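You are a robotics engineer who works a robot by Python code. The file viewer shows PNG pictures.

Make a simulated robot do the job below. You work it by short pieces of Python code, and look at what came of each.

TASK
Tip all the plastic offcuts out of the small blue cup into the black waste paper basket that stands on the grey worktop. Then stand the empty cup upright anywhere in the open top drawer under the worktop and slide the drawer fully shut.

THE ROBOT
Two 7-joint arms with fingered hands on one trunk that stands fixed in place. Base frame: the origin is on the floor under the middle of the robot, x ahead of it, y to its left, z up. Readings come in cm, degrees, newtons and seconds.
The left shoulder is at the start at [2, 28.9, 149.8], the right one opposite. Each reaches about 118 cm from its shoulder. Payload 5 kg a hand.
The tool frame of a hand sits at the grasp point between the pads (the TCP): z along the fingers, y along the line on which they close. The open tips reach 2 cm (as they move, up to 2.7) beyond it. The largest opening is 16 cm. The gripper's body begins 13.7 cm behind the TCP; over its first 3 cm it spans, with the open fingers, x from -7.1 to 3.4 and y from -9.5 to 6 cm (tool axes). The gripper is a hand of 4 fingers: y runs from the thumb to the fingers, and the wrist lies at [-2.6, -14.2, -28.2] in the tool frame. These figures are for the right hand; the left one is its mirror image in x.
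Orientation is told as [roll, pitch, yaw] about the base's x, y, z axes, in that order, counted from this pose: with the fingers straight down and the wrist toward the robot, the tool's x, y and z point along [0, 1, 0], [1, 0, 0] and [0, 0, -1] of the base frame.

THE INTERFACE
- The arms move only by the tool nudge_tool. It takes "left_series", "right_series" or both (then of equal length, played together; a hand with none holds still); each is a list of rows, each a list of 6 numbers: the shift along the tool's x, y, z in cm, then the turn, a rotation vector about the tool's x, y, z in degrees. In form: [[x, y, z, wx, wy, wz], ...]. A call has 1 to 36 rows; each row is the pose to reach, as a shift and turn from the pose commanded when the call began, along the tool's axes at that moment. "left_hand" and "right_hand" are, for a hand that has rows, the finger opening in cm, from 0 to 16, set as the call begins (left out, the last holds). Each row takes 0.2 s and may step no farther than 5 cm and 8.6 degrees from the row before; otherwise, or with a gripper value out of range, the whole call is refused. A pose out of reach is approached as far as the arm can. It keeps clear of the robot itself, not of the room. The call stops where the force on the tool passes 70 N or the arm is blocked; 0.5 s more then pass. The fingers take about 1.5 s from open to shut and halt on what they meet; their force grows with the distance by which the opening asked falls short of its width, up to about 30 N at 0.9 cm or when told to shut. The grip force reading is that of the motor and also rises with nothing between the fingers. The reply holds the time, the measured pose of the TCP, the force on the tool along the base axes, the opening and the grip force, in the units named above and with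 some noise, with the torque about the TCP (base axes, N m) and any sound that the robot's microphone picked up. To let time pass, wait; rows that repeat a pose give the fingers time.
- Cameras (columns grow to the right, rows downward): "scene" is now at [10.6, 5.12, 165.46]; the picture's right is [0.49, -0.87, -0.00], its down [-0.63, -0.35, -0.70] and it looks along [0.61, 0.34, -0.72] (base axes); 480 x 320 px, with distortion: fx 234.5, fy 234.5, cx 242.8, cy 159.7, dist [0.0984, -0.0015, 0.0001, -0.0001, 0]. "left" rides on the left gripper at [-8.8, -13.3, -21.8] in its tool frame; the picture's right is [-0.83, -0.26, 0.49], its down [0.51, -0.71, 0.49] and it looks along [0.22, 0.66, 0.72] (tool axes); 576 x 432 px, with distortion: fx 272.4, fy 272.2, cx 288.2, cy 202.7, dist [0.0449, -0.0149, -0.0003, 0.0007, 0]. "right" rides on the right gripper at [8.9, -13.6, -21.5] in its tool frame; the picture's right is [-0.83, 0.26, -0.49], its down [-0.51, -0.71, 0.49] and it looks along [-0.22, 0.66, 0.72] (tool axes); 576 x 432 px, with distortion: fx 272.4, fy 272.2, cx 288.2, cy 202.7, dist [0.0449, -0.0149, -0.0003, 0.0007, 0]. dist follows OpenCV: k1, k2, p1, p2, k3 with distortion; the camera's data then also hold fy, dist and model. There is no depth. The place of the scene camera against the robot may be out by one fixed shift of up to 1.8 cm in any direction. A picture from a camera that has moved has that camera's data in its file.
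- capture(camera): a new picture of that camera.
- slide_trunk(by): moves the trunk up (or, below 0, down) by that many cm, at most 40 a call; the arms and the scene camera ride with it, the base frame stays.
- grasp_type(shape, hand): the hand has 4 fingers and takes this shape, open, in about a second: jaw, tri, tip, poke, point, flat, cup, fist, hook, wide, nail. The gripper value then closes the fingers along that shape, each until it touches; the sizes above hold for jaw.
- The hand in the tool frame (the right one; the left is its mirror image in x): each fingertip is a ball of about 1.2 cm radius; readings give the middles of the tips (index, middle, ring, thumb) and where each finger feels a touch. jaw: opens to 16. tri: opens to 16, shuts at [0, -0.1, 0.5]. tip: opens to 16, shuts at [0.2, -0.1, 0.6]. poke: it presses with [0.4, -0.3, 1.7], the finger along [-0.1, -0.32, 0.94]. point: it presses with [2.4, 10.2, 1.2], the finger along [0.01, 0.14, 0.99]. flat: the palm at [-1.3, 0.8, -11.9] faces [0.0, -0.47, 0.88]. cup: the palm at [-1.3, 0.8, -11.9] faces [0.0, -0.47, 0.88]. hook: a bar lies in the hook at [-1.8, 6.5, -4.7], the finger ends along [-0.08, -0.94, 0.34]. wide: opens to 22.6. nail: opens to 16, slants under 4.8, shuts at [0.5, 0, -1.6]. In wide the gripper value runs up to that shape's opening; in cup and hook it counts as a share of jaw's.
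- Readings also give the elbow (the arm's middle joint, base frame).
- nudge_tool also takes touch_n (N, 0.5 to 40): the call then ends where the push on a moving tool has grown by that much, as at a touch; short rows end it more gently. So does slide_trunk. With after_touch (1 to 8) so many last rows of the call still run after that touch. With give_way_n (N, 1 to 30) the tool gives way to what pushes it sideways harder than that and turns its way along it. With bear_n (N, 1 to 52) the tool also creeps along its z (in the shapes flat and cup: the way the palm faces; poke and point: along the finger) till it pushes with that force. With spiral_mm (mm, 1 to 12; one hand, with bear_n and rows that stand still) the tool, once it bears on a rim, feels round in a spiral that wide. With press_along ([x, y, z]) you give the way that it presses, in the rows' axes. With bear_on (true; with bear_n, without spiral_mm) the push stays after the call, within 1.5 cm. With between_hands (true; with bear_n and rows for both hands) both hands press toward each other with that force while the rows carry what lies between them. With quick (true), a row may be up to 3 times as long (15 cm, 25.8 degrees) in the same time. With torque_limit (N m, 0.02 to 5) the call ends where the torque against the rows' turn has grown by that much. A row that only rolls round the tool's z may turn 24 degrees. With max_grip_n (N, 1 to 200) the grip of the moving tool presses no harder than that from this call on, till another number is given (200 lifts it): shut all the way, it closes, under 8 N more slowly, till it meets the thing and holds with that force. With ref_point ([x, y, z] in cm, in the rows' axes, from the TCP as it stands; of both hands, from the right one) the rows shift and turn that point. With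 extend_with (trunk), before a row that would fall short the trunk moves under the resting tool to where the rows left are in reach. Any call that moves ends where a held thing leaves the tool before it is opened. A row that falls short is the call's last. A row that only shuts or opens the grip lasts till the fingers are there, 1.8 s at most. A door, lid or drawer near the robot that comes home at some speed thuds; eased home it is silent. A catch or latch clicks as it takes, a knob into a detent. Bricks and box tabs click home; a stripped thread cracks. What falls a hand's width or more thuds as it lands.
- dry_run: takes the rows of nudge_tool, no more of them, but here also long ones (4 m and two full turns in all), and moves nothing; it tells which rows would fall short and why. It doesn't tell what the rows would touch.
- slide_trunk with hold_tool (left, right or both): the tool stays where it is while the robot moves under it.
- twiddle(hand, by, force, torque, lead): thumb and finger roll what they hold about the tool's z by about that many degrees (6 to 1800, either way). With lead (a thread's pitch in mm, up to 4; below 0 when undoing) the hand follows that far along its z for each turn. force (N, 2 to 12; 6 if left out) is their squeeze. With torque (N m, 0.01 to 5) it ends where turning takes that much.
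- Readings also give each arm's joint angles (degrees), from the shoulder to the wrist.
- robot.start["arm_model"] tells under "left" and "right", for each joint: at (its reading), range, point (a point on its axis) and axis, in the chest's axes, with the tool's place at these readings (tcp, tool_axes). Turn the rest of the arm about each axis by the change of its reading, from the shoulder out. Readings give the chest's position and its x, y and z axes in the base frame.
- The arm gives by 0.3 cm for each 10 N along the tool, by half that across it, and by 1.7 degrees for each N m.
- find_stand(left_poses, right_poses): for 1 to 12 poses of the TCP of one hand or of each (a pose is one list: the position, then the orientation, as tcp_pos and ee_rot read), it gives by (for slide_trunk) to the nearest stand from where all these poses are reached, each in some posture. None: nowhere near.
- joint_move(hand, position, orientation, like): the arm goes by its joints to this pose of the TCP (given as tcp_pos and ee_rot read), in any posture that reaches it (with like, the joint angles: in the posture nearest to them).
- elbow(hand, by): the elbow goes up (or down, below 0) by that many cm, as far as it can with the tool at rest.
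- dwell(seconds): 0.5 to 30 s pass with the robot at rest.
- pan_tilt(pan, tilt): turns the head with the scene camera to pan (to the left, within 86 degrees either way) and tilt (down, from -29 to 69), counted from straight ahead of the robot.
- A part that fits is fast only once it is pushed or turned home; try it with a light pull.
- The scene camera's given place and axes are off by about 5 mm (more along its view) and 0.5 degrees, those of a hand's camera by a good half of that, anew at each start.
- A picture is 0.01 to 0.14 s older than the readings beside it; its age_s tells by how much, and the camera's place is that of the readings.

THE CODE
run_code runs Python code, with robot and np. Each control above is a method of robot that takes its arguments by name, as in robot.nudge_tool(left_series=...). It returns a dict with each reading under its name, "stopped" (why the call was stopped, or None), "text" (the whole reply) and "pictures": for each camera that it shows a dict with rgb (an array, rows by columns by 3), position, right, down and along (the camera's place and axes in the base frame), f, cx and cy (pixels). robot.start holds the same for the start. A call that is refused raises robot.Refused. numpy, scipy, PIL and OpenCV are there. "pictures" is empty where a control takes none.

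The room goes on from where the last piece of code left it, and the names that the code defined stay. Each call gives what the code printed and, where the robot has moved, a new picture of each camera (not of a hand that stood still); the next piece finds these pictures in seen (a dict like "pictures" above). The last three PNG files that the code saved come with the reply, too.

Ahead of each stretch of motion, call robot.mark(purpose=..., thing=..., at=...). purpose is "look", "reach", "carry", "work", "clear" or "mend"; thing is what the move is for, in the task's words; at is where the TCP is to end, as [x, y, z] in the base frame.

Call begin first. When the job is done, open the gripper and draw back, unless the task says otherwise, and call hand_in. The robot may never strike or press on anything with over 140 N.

Request:
begin()

```text
The code runs in /workdir/runs/start0.
time: 0.0
left_tcp_pos: [53.47, 66.86, 151.41]
left_ee_rot: [-0.1, 0.0, 0.1]
left_wrist_force: [0.3, 0.5, 0.2]
left_torque: [-0.01, 0.0, 0.02]
left_finger_gap: 15.96
left_finger_force: 0.0
left_shape: jaw
left_fingertips: [[-1.07, 9.11, 0.46], [1.85, 9.17, 0.63], [4.81, 9.36, 0.01], [0.0, -9.36, 0.34]]
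left_joint angles: [144.7, -4.0, -74.7, 97.7, -105.9, 74.3, 90.8]
left_elbow: [28.39, 28.97, 185.85]
right_tcp_pos: [73.31, 3.6, 147.31]
right_ee_rot: [-0.1, 0.1, 0.0]
right_wrist_force: [0.0, -0.6, 0.7]
right_torque: [0.0, 0.02, -0.01]
right_finger_gap: 15.98
right_finger_force: 0.0
right_shape: jaw
right_fingertips: [[1.15, 9.1, 0.47], [-1.91, 9.24, 0.6], [-4.76, 9.2, -0.01], [0.04, -9.31, 0.3]]
right_joint angles: [135.4, 9.6, 61.1, 84.5, 101.6, 63.6, -109.8]
right_elbow: [34.48, -33.28, 180.3]
trunk travel left (down, up): [-50.0, 19.0]
chest position: [0.97, 0.48, 149.88]
chest axes: [[1.0, 0.0, -0.0073], [0.0, 1.0, -0.0028], [0.0073, 0.0028, 1.0]]
head pan, tilt: [29.0, 45.5]
at 0 s; pictures: scene, right, left
```

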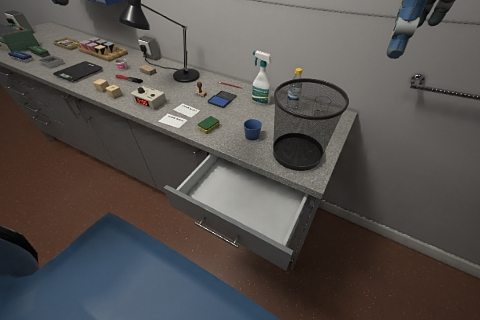

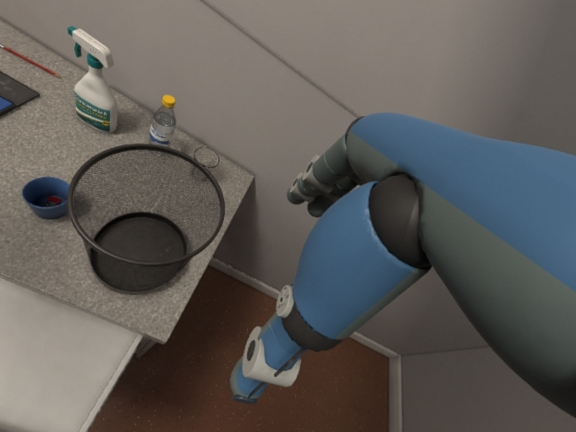

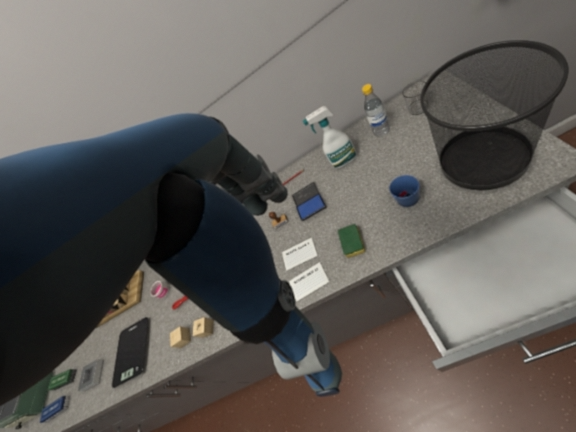

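```python
import cv2, json
from PIL import Image
S=robot.start
print(S.keys())
for k,p in S['pictures'].items():
    print(k,{a:(b if a!='rgb' else b.shape) for a,b in p.items()})
    im=Image.fromarray(p['rgb']); im.save(f'{k}0raw.png')
    im.resize((im.width*3,im.height*3),Image.LANCZOS).save(f'{k}0.png')
print(S['arm_model'])
```

```text
dict_keys(['stopped', 'text', 'time', 'left_tcp_pos', 'left_ee_rot', 'left_wrist_force', 'left_torque', 'left_finger_gap', 'left_finger_force', 'left_shape', 'left_fingertips', 'left_joint angles', 'left_elbow', 'right_tcp_pos', 'right_ee_rot', 'right_wrist_force', 'right_torque', 'right_finger_gap', 'right_finger_force', 'right_shape', 'right_fingertips', 'right_joint angles', 'right_elbow', 'trunk travel left (down, up)', 'chest position', 'chest axes', 'head pan, tilt', 'pictures', 'arm_model'])
scene {'position': array([ 10.6 ,   5.12, 165.46]), 'right': array([ 0.4855, -0.8742, -0.0011]), 'down': array([-0.6281, -0.3479, -0.696 ]), 'along': array([ 0.6081,  0.3386, -0.718 ]), 'f': 234.5, 'cx': 242.8, 'cy': 159.7, 'fy': 234.5, 'dist': array([ 0.0984, -0.0015,  0.0001, -0.0001,  0.    ]), 'model': 'radial', 'age_s': 0.109, 'rgb': (320, 480, 3)}
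right {'position': array([ 59.84,  12.54, 168.8 ]), 'right': array([ 0.2579, -0.8348,  0.4862]), 'down': array([-0.71  , -0.5051, -0.4906]), 'along': array([ 0.6552, -0.2187, -0.7232]), 'f': 272.4, 'cx': 288.2, 'cy': 202.7, 'fy': 272.2, 'dist': array([ 0.0449, -0.0149, -0.0003,  0.0007,  0.    ]), 'model': 'radial', 'age_s': 0.119, 'rgb': (432, 576, 3)}
left {'position': array([ 40.1 ,  58.31, 173.33]), 'right': array([-0.2603, -0.8347, -0.4854]), 'down': array([-0.7091,  0.5064, -0.4905]), 'along': array([ 0.6553,  0.2165, -0.7236]), 'f': 272.4, 'cx': 288.2, 'cy': 202.7, 'fy': 272.2, 'dist': array([ 0.0449, -0.0149, -0.0003,  0.0007,  0.    ]), 'model': 'radial', 'age_s': 0.096, 'rgb': (432, 576, 3)}
{'left': {'at': [144.75, -4.02, -74.71, 97.72, -105.91, 74.31, 90.76], 'range': [[-66.0, 170.0], [-23.0, 147.0], [-147.0, 147.0], [2.0, 144.0], [-164.0, 164.0], [-115.0, 115.0], [-172.0, 172.0]], 'point': [[0.91, 20.41, 0.16], [0.91, 28.49, 0.18], [8.55, 27.52, 11.16], [27.27, 28.59, 36.47], [31.68, 41.52, 36.57], [36.62, 68.56, 30.91], [39.99, 68.58, 26.57]], 'axis': [[0.0, -1.0, -0.0028], [-0.8208, -0.0016, 0.5712], [-0.5698, 0.0724, -0.8186], [-0.7812, 0.2615, 0.5669], [-0.1762, -0.9635, 0.2016], [-0.7901, 0.0163, -0.6128], [-0.6129, -0.0033, 0.7901]], 'slides': [False, False, False, False, False, False, False], 'tcp': [51.26, 66.04, 2.91], 'tool_axes': [[0.0004, 1.0, 0.0045], [0.9999, -0.0004, 0.014], [0.014, 0.0045, -0.9999]]}, 'right': {'at': [135.36, 9.64, 61.11, 84.51, 101.65, 63.65, -109.84], 'range': [[-66.0, 170.0], [-23.0, 147.0], [-147.0, 147.0], [2.0, 144.0], [-164.0, 164.0], [-115.0, 115.0], [-172.0, 172.0]], 'point': [[0.91, -21.24, 0.04], [0.91, -29.32, 0.02], [10.14, -31.59, 9.49], [33.21, -33.9, 30.8], [42.2, -23.63, 31.19], [56.58, 0.05, 26.67], [59.95,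 0.07, 22.32]], 'axis': [[0.0, -1.0, -0.0028], [0.7166, 0.0019, -0.6975], [0.6876, -0.1694, 0.706], [-0.5711, 0.4744, 0.67], [0.5122, 0.8437, -0.1608], [-0.7436, 0.3419, -0.5746], [0.6125, 0.0037, -0.7905]], 'slides': [False, False, False, False, False, False, False], 'tcp': [71.2, 2.82, -1.32], 'tool_axes': [[-0.0001, 1.0, 0.0045], [0.9999, 0.0001, 0.0134], [0.0134, 0.0045, -0.9999]]}}
at 0 s; pictures: right0.png, left0raw.png, left0.png
```

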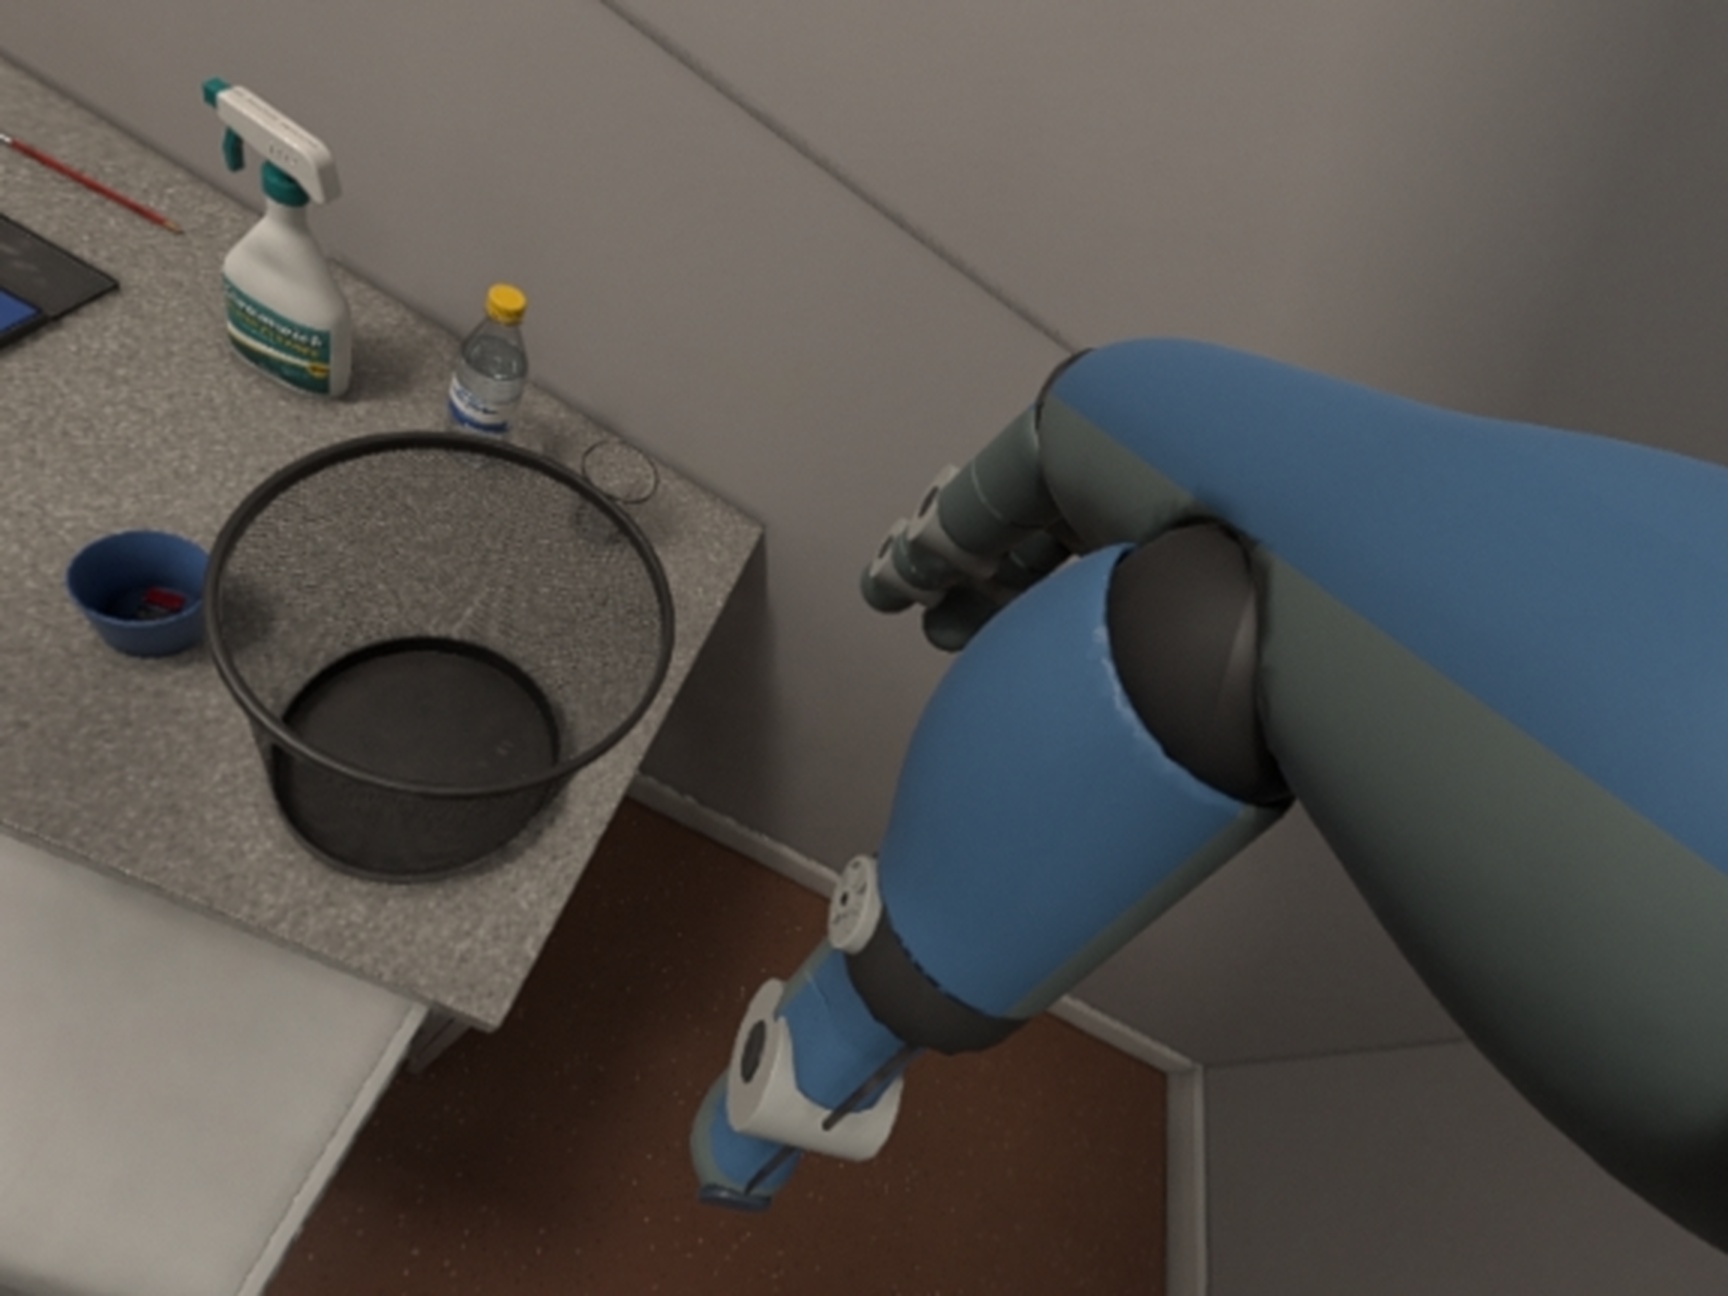

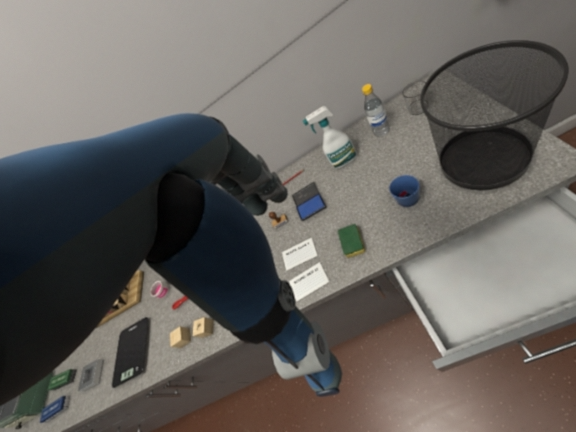

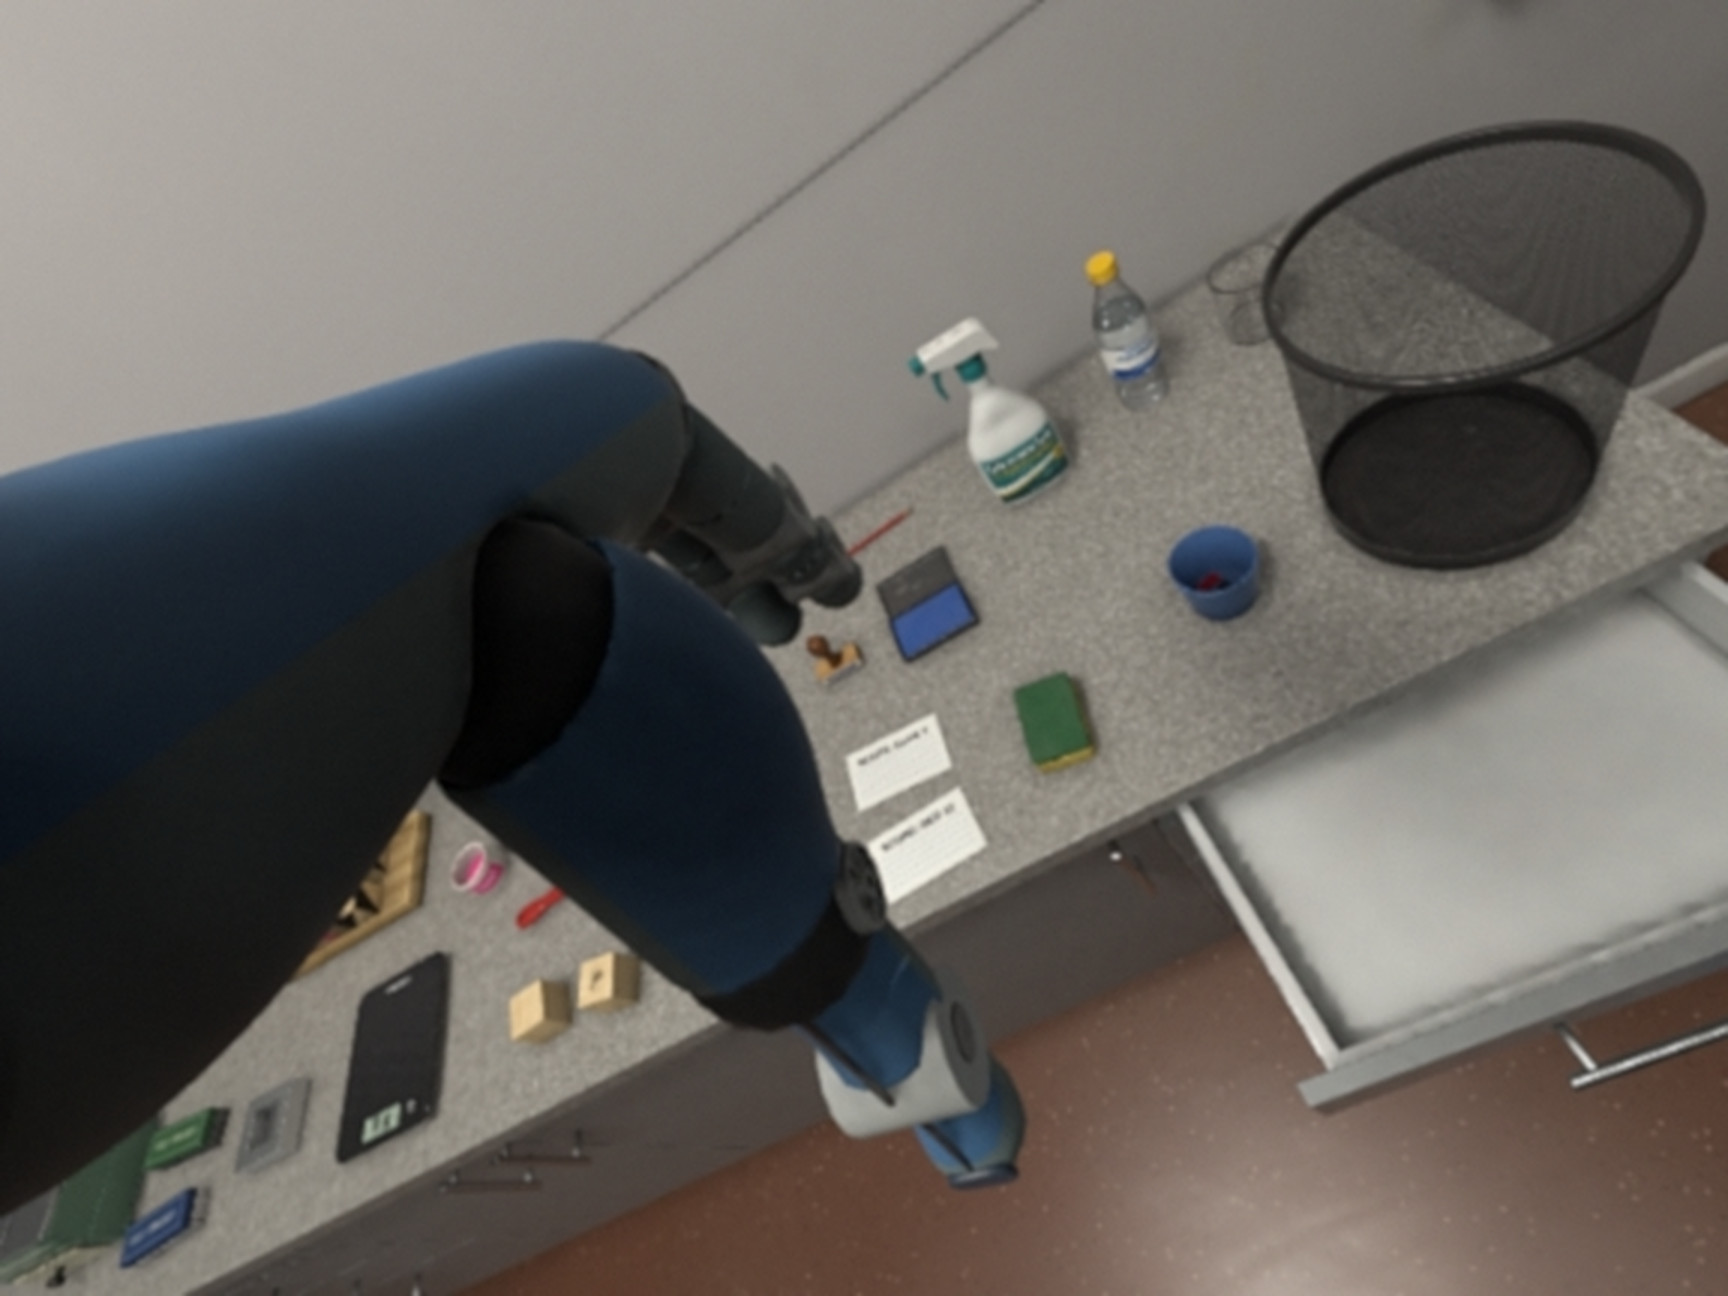

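View /workdir/runs/start0/scene0.png

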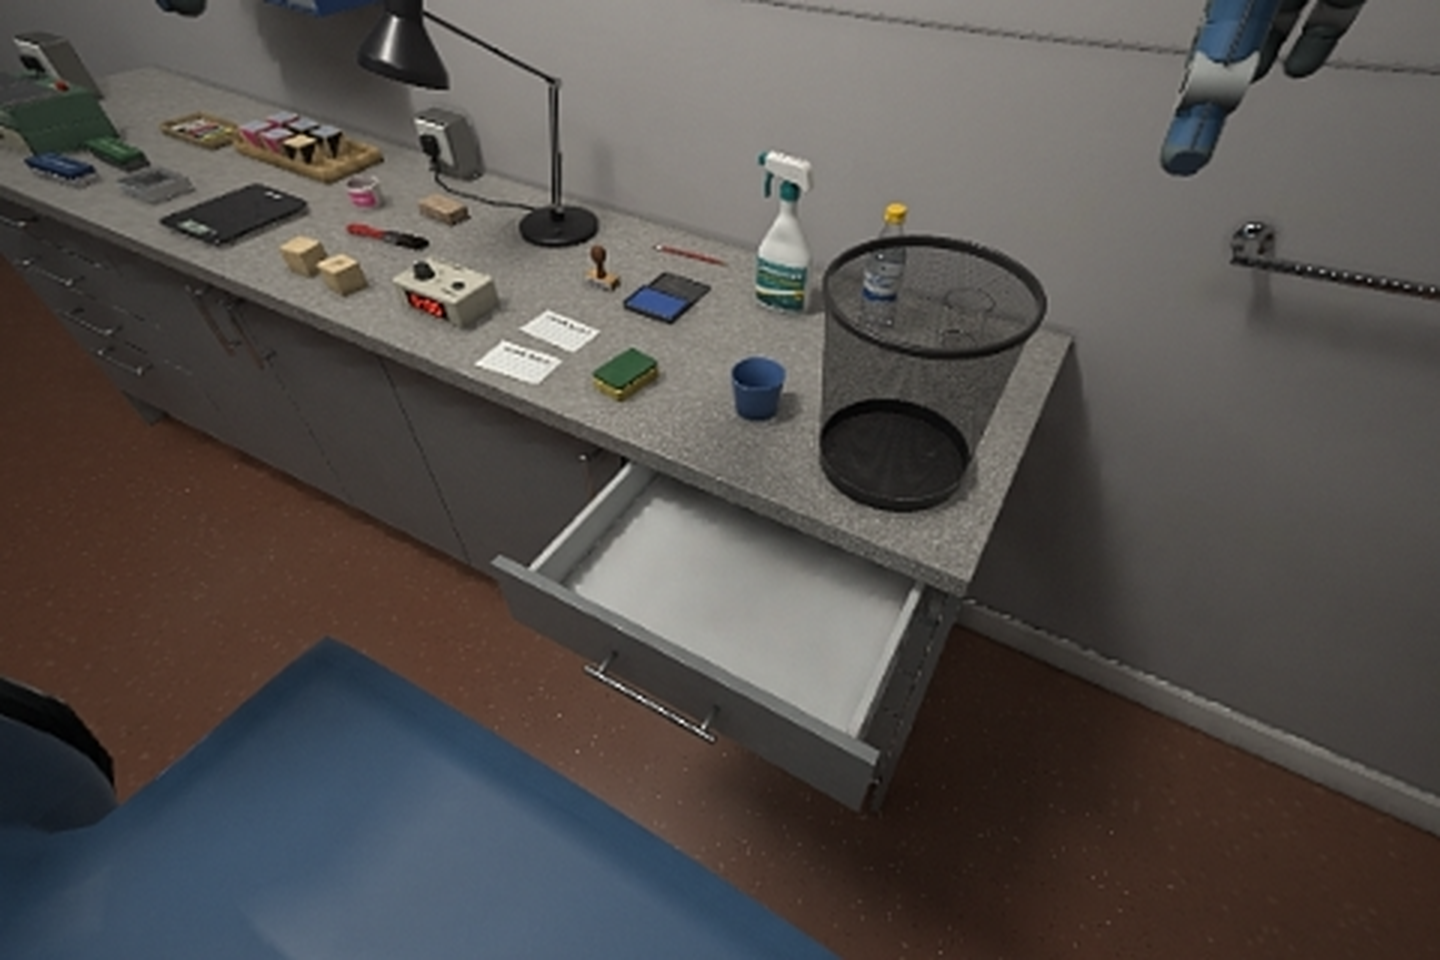

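```python
from scipy.spatial.transform import Rotation as Rot
from scipy.optimize import least_squares
def Kmat(p): return np.array([[p['f'],0,p['cx']],[0,p['fy'],p['cy']],[0,0,1.]])
def ray(p,uv):
    n=cv2.undistortPointsIter(np.array([[uv]],float),Kmat(p),np.array(p['dist']),None,None,(3,50,1e-9))[0,0]
    d=n[0]*p['right']+n[1]*p['down']+p['along']
    return np.array(p['position']),d/np.linalg.norm(d)
def proj(p,X):
    X=np.atleast_2d(X).astype(float)-p['position']
    c=np.stack([X@p['right'],X@p['down'],X@p['along']],1)
    return cv2.projectPoints(c,np.zeros(3),np.zeros(3),Kmat(p),np.array(p['dist']))[0][:,0]
def tri(obs):
    A=np.zeros((3,3));b=np.zeros(3)
    for p,uv in obs:
        o,d=ray(p,uv);M=np.eye(3)-np.outer(d,d);A+=M;b+=M@o
    X=np.linalg.solve(A,b)
    return X.round(2),[np.round(proj(p,X)[0]-uv,1).tolist() for p,uv in obs]
def onz(p,uv,z):
    o,d=ray(p,uv);return (o+d*(z-o[2])/d[2]).round(2)
P0=S['pictures'];sc,ri,le=P0['scene'],P0['right'],P0['left']
def u3(x,y): return ((x+.5)/3-.5,(y+.5)/3-.5)
print('cap',tri([(sc,u3(896,210)),(ri,u3(507,298)),(le,u3(1101,264))]))
print('cup rim c',tri([(sc,u3(758,373)),(ri,u3(143,576)),(le,u3(1214,559))]))
print('corner back',tri([(sc,u3(1072,338)),(ri,u3(764,527))]))
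print('corner front',tri([(sc,u3(968,583)),(ri,u3(497,1024))]))
print('pencil tip',tri([(sc,u3(728,265)),(ri,u3(185,233)),(le,u3(912,511))]))
print('pad corner',tri([(sc,u3(711,288)),(ri,u3(118,286))]))
print('drawer front L',tri([(sc,u3(493,560)),(le,u3(1310,1105))]))
print('handle L',tri([(sc,u3(586,668)),(le,u3(1573,1082))]))
print('card corner',tri([(sc,u3(537,385)),(le,u3(986,843))]))
def crop(p,box,s,name):
    im=Image.fromarray(p['rgb']).crop(box);im.resize((im.width*s,im.height*s),Image.BICUBIC).save(name)
crop(sc,(150,60,370,280),6,'a.png');crop(ri,(0,130,240,310),6,'b.png');crop(le,(370,20,576,230),6,'c.png')
```

```text
cap (array([120.69,  36.72, 112.9 ]), [[-1.9, -0.2], [3.1, 0.8], [0.7, -0.2]])
cup rim c (array([88.57, 44.33, 99.28]), [[-1.6, -0.3], [3.5, 0.5], [0.7, -0.4]])
corner back (array([133.82,   4.9 ,  90.81]), [[-1.7, -0.1], [2.0, 0.8]])
corner front (array([72.06,  5.34, 91.29]), [[-1.7, -0.4], [2.7, 0.6]])
pencil tip (array([125.6 ,  70.64,  91.97]), [[-1.8, 0.1], [2.9, 0.7], [0.7, -0.8]])
pad corner (array([113.01,  66.64,  94.95]), [[-0.9, -0.7], [2.6, 2.0]])
drawer front L (array([46.98, 63.04, 87.64]), [[-1.2, 0.5], [-0.1, -2.4]])
handle L (array([42.83, 45.06, 80.53]), [[-0.5, 0.3], [-0.1, -1.1]])
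card corner (array([76.83, 79.09, 91.3 ]), [[-0.6, 0.3], [0.0, -1.1]])
at 0 s; pictures: a.png, b.png, c.png
```

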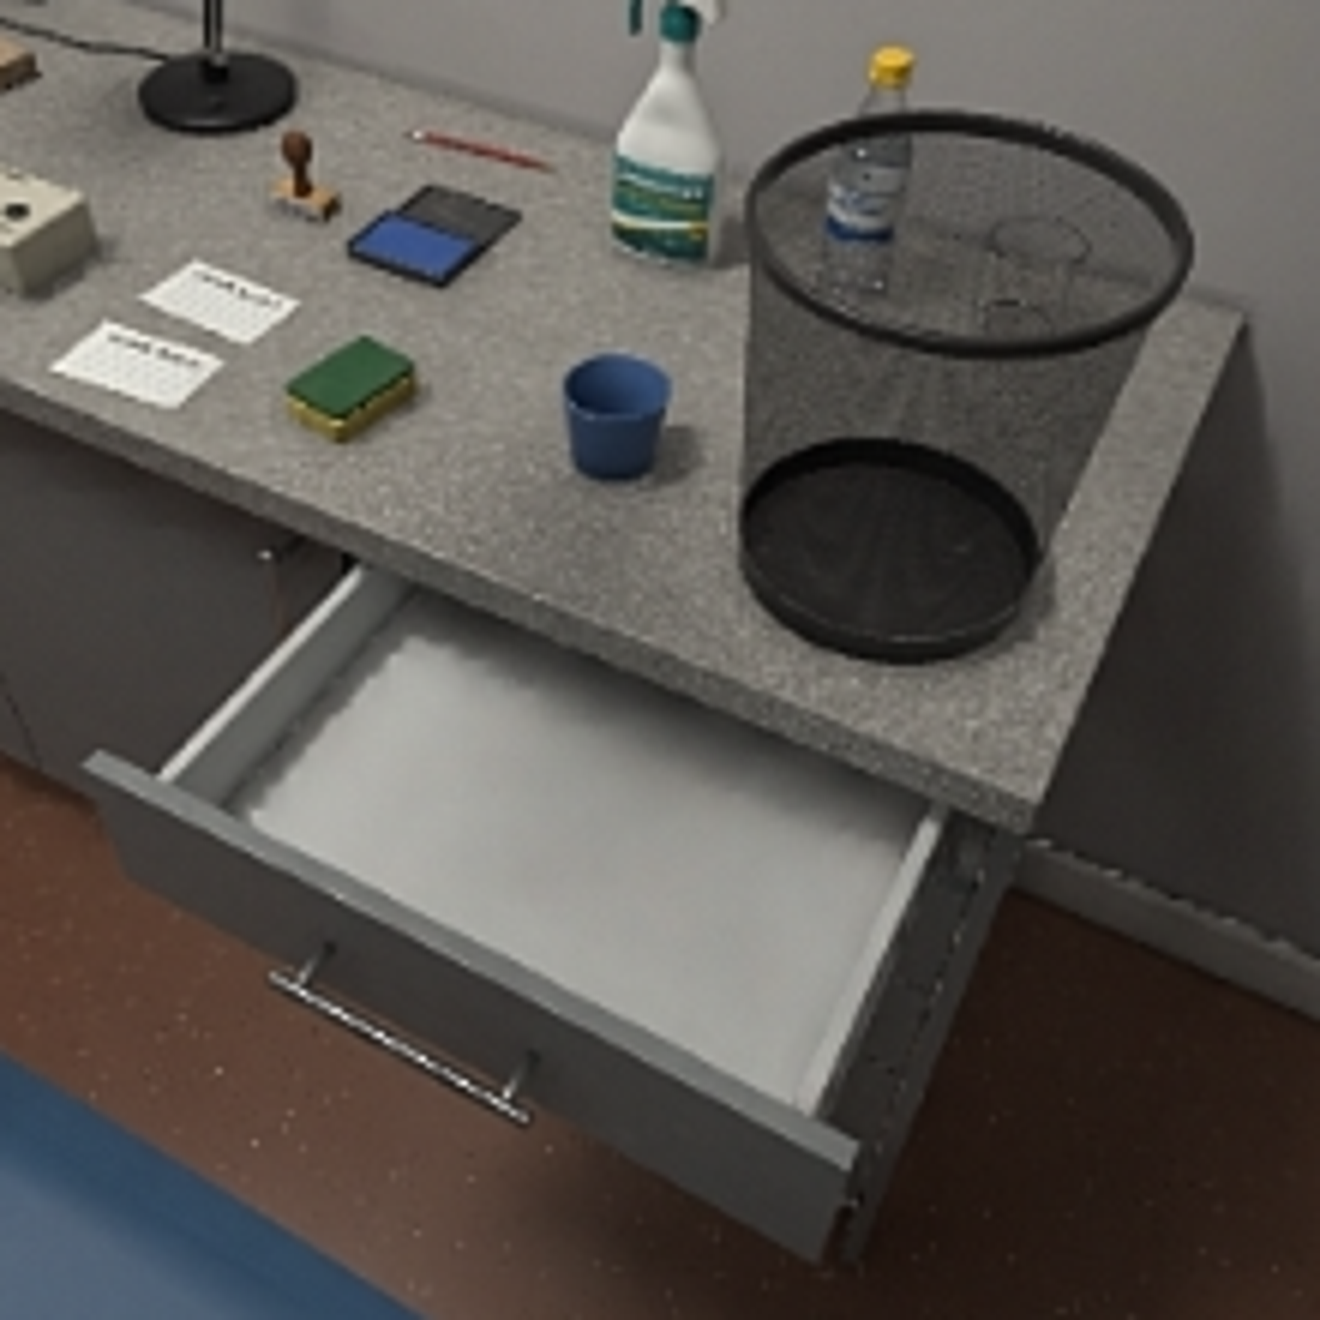

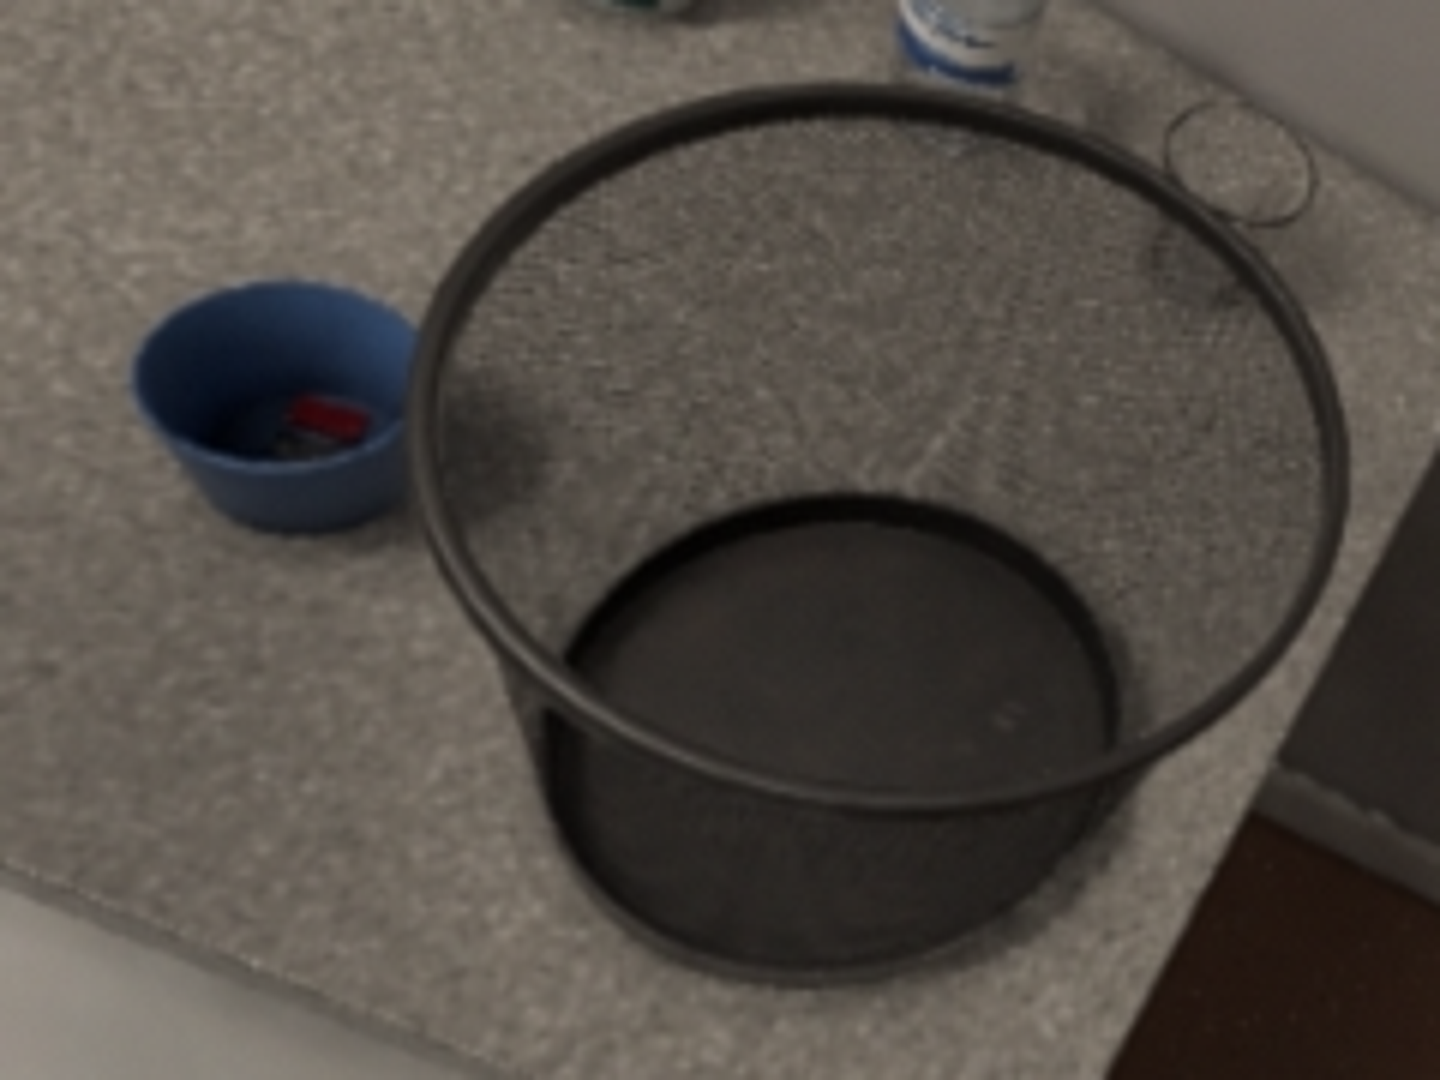

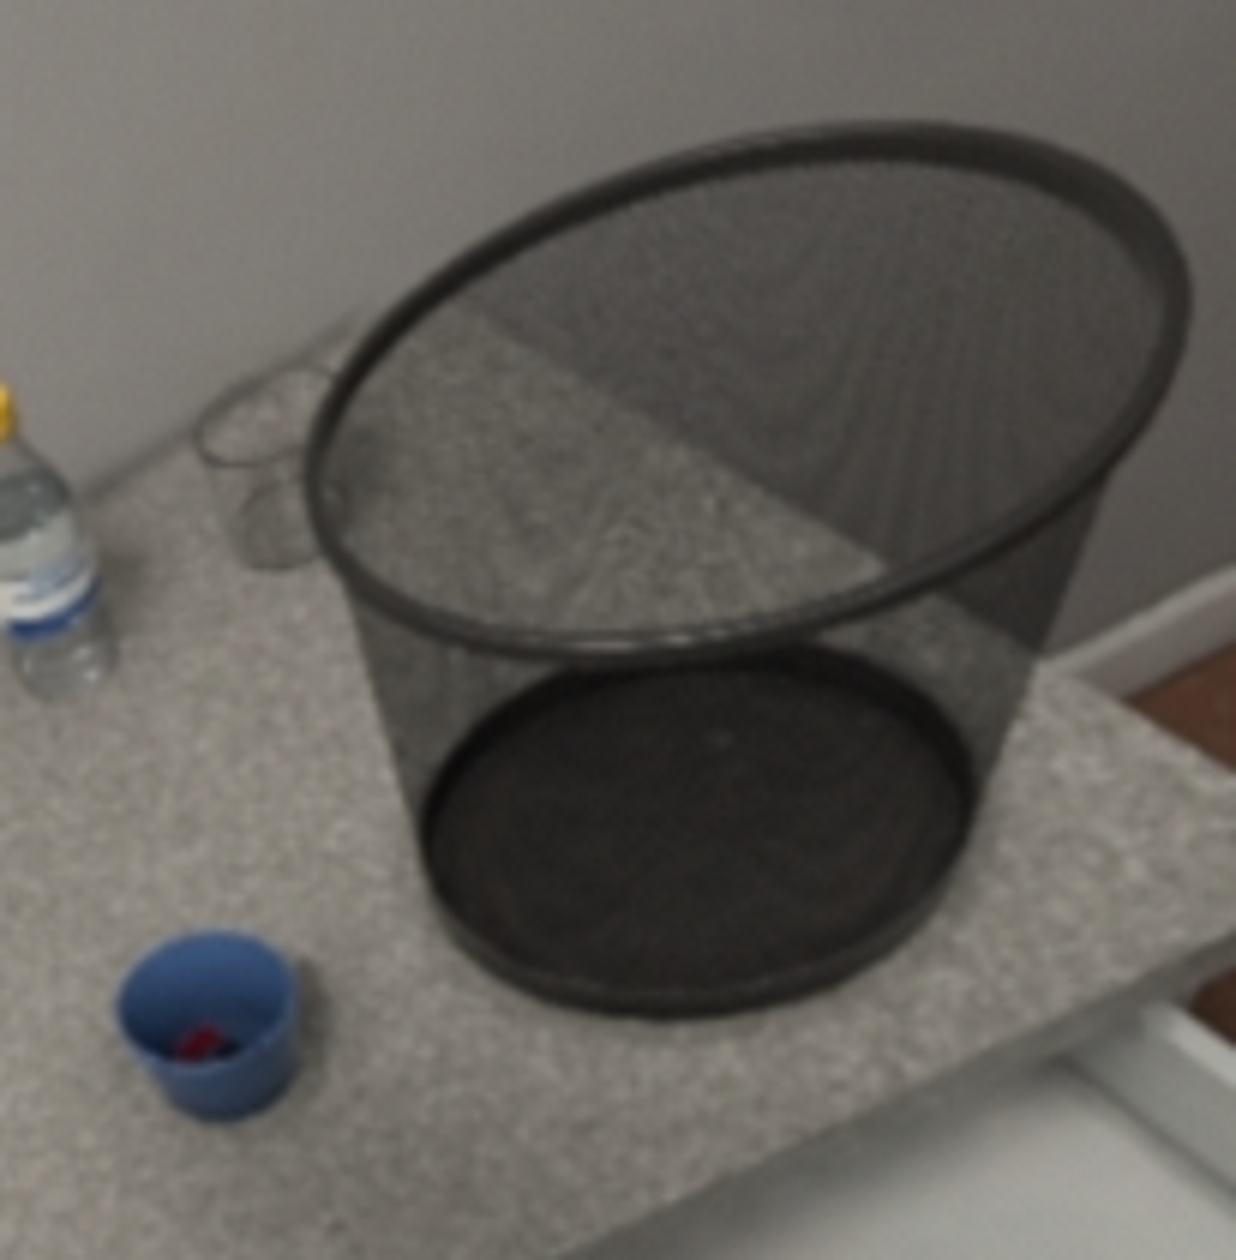

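```python
def ua(x,y): return (150+(x+.5)/6-.5,60+(y+.5)/6-.5)
def ub(x,y): return ((x+.5)/6-.5,130+(y+.5)/6-.5)
def uc(x,y): return (370+(x+.5)/6-.5,20+(y+.5)/6-.5)
pts={'cap':dict(s=ua(892,60),r=u3(507,297),l=u3(1101,263)),
'cup':dict(s=ua(617,383),r=ub(290,375),l=uc(207,997)),
'cb':dict(s=ua(1244,316),r=u3(764,527)),
'cf':dict(s=ua(1037,803),r=u3(497,1022)),
'pen':dict(s=ua(553,170),r=u3(185,233),l=u3(912,511)),
'pad':dict(s=ua(521,215),r=u3(118,286),l=u3(944,546)),
'card1':dict(s=ua(174,408),l=u3(986,843)),
'card2':dict(s=ua(224,361),l=u3(960,788)),
'card3':dict(s=ua(247,344),l=u3(951,766)),
'card4':dict(s=ua(300,302),l=u3(934,714)),
'card5':dict(s=ua(138,299),l=u3(859,810)),
'hl':dict(s=ua(272,976),l=u3(1573,1082)),
'df':dict(s=ua(83,766),l=u3(1311,1108)),
'df2':dict(s=ua(101,750),l=u3(1299,1084)),
'noz':dict(s=u3(762,158),r=u3(212,92),l=u3(915,366)),
'glass':dict(s=ua(1040,241),r=ub(1241,163)),
'scale1':dict(s=u3(217,246),l=u3(340,1160)),
}
def adj(p,v):
    q=dict(p);R=Rot.from_rotvec(np.radians(v[3:])).as_matrix()
    q['position']=p['position']+v[:3]
    for k in('right','down','along'): q[k]=R@p[k]
    return q
names=[n for n in pts if n!='scale1']
cams0={'s':sc,'r':ri,'l':le}
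X0=np.array([tri([(cams0[c],uv) for c,uv in pts[n].items()])[0] for n in names])
flat=['cb','cf','card1','card2','card3','card4','card5']
def res(x):
    cams={c:adj(cams0[c],x[6*i:6*i+6]) for i,c in enumerate('srl')}
    X=x[19:].reshape(-1,3);r=[]
    for n,Xi in zip(names,X):
        for c,uv in pts[n].items(): r+=list((proj(cams[c],Xi)[0]-uv)/0.5)
        if n in flat: r.append((Xi[2]-x[18])/0.1)
    r+=list(x[:3]/1.0)+list(x[3:6]/.5)+list(x[6:9]/.3)+list(x[9:12]/.3)+list(x[12:15]/.3)+list(x[15:18]/.3)
    return np.array(r)
sol=least_squares(res,np.r_[np.zeros(18),91,X0.ravel()],loss='soft_l1');x=sol.x
print(x[:18].reshape(3,6).round(2),x[18])
cams={c:adj(cams0[c],x[6*i:6*i+6]) for i,c in enumerate('srl')}
for n,Xi in zip(names,x[19:].reshape(-1,3)): print(n,Xi.round(1),[(proj(cams[c],Xi)[0]-uv).round(1).tolist() for c,uv in pts[n].items()])
BA=x.copy()
def fitcircle(obs,x0,zfix=None):
    def f(v):
        z=v[3] if zfix is None else zfix
        return [np.hypot(*(onz_(cams[c],uv,z)[:2]-v[:2]))-v[2] for c,uv in obs]
    s=least_squares(f,x0);return s.x.round(2),np.abs(s.fun).max().round(2)
def onz_(p,uv,z):
    o,d=ray(p,uv);return (o+d*(z-o[2])/d[2])
print('cup rim',fitcircle([('s',ua(*q)) for q in[(564,385),(617,354),(671,385),(617,414)]]+[('r',ub(*q)) for q in[(133,380),(290,281),(270,470),(180,445),(380,305),(190,305)]]+[('l',uc(*q)) for q in[(117,1008),(215,931),(296,985),(200,1066),(150,950)]],[88,44,4,99]))
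print('basket rim',fitcircle([('s',ua(*q)) for q in[(752,205),(940,120),(1186,250),(1000,350),(850,322)]]+[('r',ub(*q)) for q in[(422,420),(850,95),(1336,480),(920,805),(580,690),(590,175)]]+[('l',uc(*q)) for q in[(316,470),(880,138),(1178,300),(620,648),(1000,540)]],[88,20,14,120]))
zt=x[18]
print('basket base',fitcircle([('s',ua(*q)) for q in[(900,660),(790,625),(1000,630)]]+[('r',ub(*q)) for q in[(820,988),(600,890),(1040,890)]]+[('l',uc(*q)) for q in[(670,1020),(480,965),(900,950)]],[88,20,10,91],zt))
print('cup base',fitcircle([('s',ua(*q)) for q in[(612,479),(580,468),(650,468)]]+[('r',ub(*q)) for q in[(300,533),(225,512),(380,510)]]+[('l',uc(*q)) for q in[(220,1120),(170,1103),(280,1090)]],[88,44,3,91],zt))
for n,q,z in [('front top outer L',ua(83,766),87),('front top outer R',ua(850,1168),87),('front top inner R',ua(860,1143),87),('front bottom R',ua(820,1262),74),('handle R',ua(529,1118),80.5),('edge',ua(0,378),zt),('edge2',ua(540,595),zt),('sideL',ua(160,778),85),('sideL2',ua(362,565),85),('sideR',ua(935,815),85),('floorL',ua(225,805),76),('floorL2',ua(415,597),76),('sponge',ua(350,375),94),('spray',ua(665,255),zt),('lamp',ua(218,95),zt+1)]:
    print(n,onz(cams['s'],q,z))
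```

```text
[[-0.14  1.26 -0.08 -0.39 -0.1   0.33]
 [ 0.   -0.09  0.22  0.05  0.04 -0.14]
 [ 0.01  0.02 -0.2   0.04  0.06  0.11]] 92.07030500728628
cap [120.3  37.2 113.1] [[0.2, -0.2], [-0.1, 0.2], [-0.1, -0.0]]
cup [88.4 44.7 99.3] [[0.1, 0.3], [-0.0, -0.2], [0.1, -0.0]]
cb [132.5   5.6  92.1] [[0.1, -0.1], [-0.1, 0.0]]
cf [71.9  6.  92.1] [[-0.2, -0.3], [0.1, 0.1]]
pen [125.6  71.4  91.7] [[0.1, 0.1], [-0.2, 0.3], [-0.4, -0.4]]
pad [115.1  69.2  92.7] [[-0.1, 0.1], [0.1, -0.2], [0.2, 0.1]]
card1 [75.9 79.1 92.1] [[0.1, -0.0], [-0.0, 0.1]]
card2 [83.  79.6 92.1] [[0.1, 0.1], [-0.1, 0.0]]
card3 [85.9 79.6 92.1] [[-0.1, -0.0], [0.0, -0.1]]
card4 [93.2 79.2 92.1] [[-0.0, 0.3], [-0.1, -0.1]]
card5 [86.5 92.  92.1] [[0.2, -0.1], [-0.0, 0.1]]
hl [42.5 45.4 81.2] [[0.2, -0.1], [-0.0, 0.1]]
df [46.3 63.4 87.7] [[-0.3, 0.1], [0.0, -0.2]]
df2 [48.  63.3 87.6] [[-0.2, 0.1], [0.0, -0.1]]
noz [117.2  60.  117.7] [[0.1, -0.1], [0.1, -0.2], [0.3, 0.5]]
glass [119.5  22.2 101.7] [[-0.2, -0.1], [0.1, 0.1]]
cup rim (array([88.43, 44.82,  4.01, 99.42]), np.float64(0.31))
basket rim (array([ 87.88,  22.05,  12.48, 119.99]), np.float64(0.28))
basket base (array([87.9 , 22.06, 10.29, 91.  ]), np.float64(0.38))
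cup base (array([88.84, 45.02,  3.27, 91.  ]), np.float64(0.25))
front top outer L [46.71 63.79 87.  ]
front top outer R [46.75  7.94 87.  ]
front top inner R [48.32  7.94 87.  ]
front bottom R [46.53  7.79 74.  ]
handle R [42.8  26.17 80.5 ]
edge [71.77 94.   92.07]
edge2 [72.18 42.26 92.07]
sideL [49.42 59.91 85.  ]
sideL2 [73.92 59.96 85.  ]
sideR [73.28 11.55 85.  ]
floorL [54.2 59.9 76. ]
floorL2 [80.02 59.59 76.  ]
sponge [84.81 67.68 94.  ]
spray [116.79  54.33  92.07]
lamp [118.66 108.43  93.07]
at 0 s; pictures: none, as the robot has not moved
```

```python
from scipy.spatial.transform import Slerp
from scipy.interpolate import CubicSpline, PchipInterpolator
R0=np.array([[0,1,0],[1,0,0],[0,0,-1.]]).T
def R_of(rpy): return Rot.from_euler('xyz',rpy,degrees=True).as_matrix()@R0
def rpy_of(R): return Rot.from_matrix(R@R0.T).as_euler('xyz',degrees=True)
def Rht(psi,th):
    p,t=np.radians([psi,th]);z=np.array([np.cos(t)*np.cos(p),np.cos(t)*np.sin(p),-np.sin(t)]);y=np.array([-np.sin(p),np.cos(p),0])
    return np.stack([np.cross(y,z),y,z],1)
fT=np.array([0,.613,.79]);dT=np.array([0,.79,-.613]);xT=np.array([1.,0,0])
def Rf(head,phi,rho):
    h,p,r=np.radians([head,phi,rho])
    f=np.array([np.cos(p)*np.cos(h),np.cos(p)*np.sin(h),np.sin(p)]);l=np.array([-np.sin(h),np.cos(h),0]);u=np.cross(f,l)
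    x=np.cos(r)*l+np.sin(r)*u;d=np.cos(r)*u-np.sin(r)*l
    return np.stack([f,x,d],1)@np.stack([fT,xT,dT],1).T
def fpar(R):
    f=R@fT;h=np.arctan2(f[1],f[0]);l=np.array([-np.sin(h),np.cos(h),0]);u=np.cross(f,l)
    return np.degrees([h,np.arcsin(f[2]),np.arctan2(R[:,0]@u,R[:,0]@l)])
def rows_from(cur,poses):
    p0,Rc=cur
    return [[*map(float,Rc.T@(np.array(p)-p0)),*map(float,Rot.from_matrix(Rc.T@R).as_rotvec(degrees=True))] for p,R in poses]
cur=(np.array(S['left_tcp_pos']),R_of(S['left_ee_rot']))
TH=48
Rg=Rht(-60,TH);cup=np.array([88.5,44.8]);pg=np.r_[cup,97.5]
print(fpar(Rg),rpy_of(Rg),fpar(Rht(-85,TH)))
upT=Rg.T@[0,0,1.]
def tilt(R): return np.degrees(np.arccos((R@upT)[2]))
poses=[(pg-14*Rg[:,2],Rg),(pg,Rg),(pg+[0,2,32],Rg),([88,30,130],Rf(-15,-25,-20)),([88,25,130],Rf(-15,-10,30)),([88,23,129],Rf(-15,0,70)),([88,22,129],Rf(-15,5,105)),([86,26,131],Rf(-15,-10,30)),([70,40,128],Rht(-70,TH)),([61,36,105],Rht(-80,TH)),([61,30,82],Rht(-85,TH)),([58,36,100],Rht(-85,TH)),([38,40,95],Rf(0,-25,0)),([42,36,83],Rf(0,-15,0)),([70,36,83],Rf(0,-15,0))]
print([round(tilt(R)) for p,R in poses])
r=robot.dry_run(left_series=rows_from(cur,poses));print(r['text'])
# drawer lines
def line_yz(obs):
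    def f(v):
        o=[]
        for c,uv in obs:
            a,d=ray(cams[c],uv);n=np.cross(d,[1,0,0]);n/=np.linalg.norm(n);o.append(n@(np.array([0,*v])-a))
        return o
    s=least_squares(f,[50,80]);return s.x.round(2),s.fun.round(2)
print('left side top',line_yz([('s',ua(165,772)),('s',ua(360,567)),('l',u3(1330,1058)),('l',u3(1187,812))]))
print('right side top',line_yz([('s',ua(933,820)),('s',ua(808,1100)),('l',uc(1155,1015)),('l',uc(1230,1068)),('r',u3(418,1010)),('r',u3(255,1290))]))
print('right floor',onz(cams['l'],uc(1065,1060),76.5),onz(cams['l'],uc(1230,1200),76.5))
```

```text
[-10.77244608 -35.95038107 -55.74925997] [-42.   0.  30.] [-35.77244608 -35.95038107 -55.74925997]
[0, 0, 0, 32, 81, 118, 144, 81, 0, 0, 0, 0, 49, 54, 54]
every row is in reach
left fingertips at the last pose, as now bent (base frame): [[77.4, 34.8, 88.3], [77.5, 37.8, 88.3], [77.2, 40.7, 88.8], [62.6, 36.0, 77.3]]
left side top (array([59.99, 84.96]), array([-0.01,  0.01,  0.18, -0.18]))
right side top (array([11.49, 84.66]), array([ 0.06,  0.01,  0.03, -0.02,  0.11, -0.19]))
right floor [75.98 11.39 76.5 ] [67.01 11.78 76.5 ]
at 0 s; pictures: scene
```

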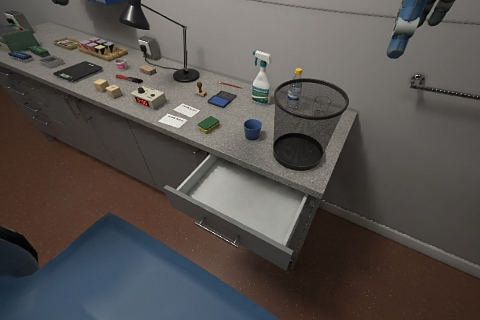

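```python
from scipy.spatial.transform import RotationSpline
def path(start,wps,vmax=3.5,wmax=6.5,n=None,ease=0.25):
    P=np.array([start[0]]+[w[0] for w in wps],float);Rs=Rot.from_matrix(np.array([start[1]]+[w[1] for w in wps]))
    seg=np.maximum(np.linalg.norm(np.diff(P,axis=0),axis=1)/vmax,np.degrees((Rs[:-1].inv()*Rs[1:]).magnitude())/wmax)+1e-6
    t=np.r_[0,np.cumsum(seg)];tt=np.linspace(0,t[-1],1500)
    if len(P)>2:
        pp=PchipInterpolator(t,P)(tt)
    else: pp=P[0]+np.outer(tt/t[-1],P[1]-P[0])
    rr=Slerp(t,Rs)(tt)
    ds=np.maximum(np.linalg.norm(np.diff(pp,axis=0),axis=1)/vmax,np.degrees((rr[:-1].inv()*rr[1:]).magnitude())/wmax)+1e-12
    s=np.r_[0,np.cumsum(ds)]
    if n is None: n=int(np.ceil(s[-1]/(1-ease)))
    u=np.linspace(0,1,2001);v=np.minimum(1,np.minimum(u,1-u)/max(ease,1e-6));c=np.cumsum(v);c=(c-c[0])/(c[-1]-c[0])
    tk=np.interp(np.interp(np.arange(1,n+1)/n,u,c)*s[-1],s,tt)
    return [(np.array([np.interp(a,tt,pp[:,i]) for i in range(3)]),Slerp(t,Rs)(min(a,t[-1])).as_matrix()) for a in tk]
def meas(r): return (np.array(r['left_tcp_pos']),R_of(r['left_ee_rot']))
def brief(r):
    print('\n'.join(l for l in r['text'].split('\n') if not l.startswith('right_')))
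def go(poses,**kw):
    global cur,last
    last=robot.nudge_tool(left_series=rows_from(cur,poses),**kw)
    cur=poses[-1] if not last['stopped'] else meas(last)
    brief(last);return last
pre=pg-12*Rg[:,2]
robot.mark(purpose='reach',thing='small blue cup',at=pre.tolist())
r=robot.grasp_type(shape='tri',hand='left');brief(r)
ps=path(cur,[(pre+np.array([-8,7,13]),Rht(-66,56)),(pre,Rg)],vmax=4.2,ease=.2);print(len(ps))
r=go(ps,left_hand=13)
```

```text
time: 0.9
left_tcp_pos: [53.47, 66.78, 151.46]
left_ee_rot: [-0.1, 0.1, 0.1]
left_wrist_force: [0.4, -1.1, 1.4]
left_torque: [-0.02, -0.02, 0.04]
left_finger_gap: 15.78
left_finger_force: 0.0
left_shape: tri
left_fingertips: [[-1.52, 9.12, 0.5], [1.62, 9.16, 0.68], [4.45, -1.0, -8.41], [0.0, -9.36, 0.34]]
left_joint angles: [144.8, -4.1, -74.7, 97.8, -105.9, 74.3, 90.8]
left_elbow: [28.39, 28.97, 185.85]
trunk travel left (down, up): [-50.0, 19.0]
chest position: [0.95, 0.49, 149.88]
chest axes: [[1.0, 0.0, -0.0071], [0.0, 1.0, -0.0028], [0.0071, 0.0028, 1.0]]
head pan, tilt: [29.0, 45.5]
18
time: 5.7
left_tcp_pos: [84.41, 51.57, 106.82]
left_ee_rot: [-42.0, -0.1, 29.9]
left_wrist_force: [-0.4, 0.3, -0.7]
left_torque: [0.04, -0.01, -0.03]
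left_finger_gap: 12.95
left_finger_force: 0.1
left_shape: tri
left_fingertips: [[-1.46, 7.73, 0.7], [1.47, 7.73, 0.61], [4.42, -1.07, -8.74], [-0.01, -7.9, 0.4]]
left_joint angles: [104.4, 11.8, -30.9, 78.0, -54.2, 51.6, 104.0]
left_elbow: [45.02, 39.91, 157.64]
left joints allow a turn about the tool's z of: [60.0, -30.0]
trunk travel left (down, up): [-50.0, 19.0]
chest position: [1.3, 0.4, 149.85]
chest axes: [[1.0, -0.0001, -0.0087], [0.0, 1.0, -0.0027], [0.0087, 0.0027, 1.0]]
head pan, tilt: [29.0, 45.5]
at 6 s; pictures: scene, left
```

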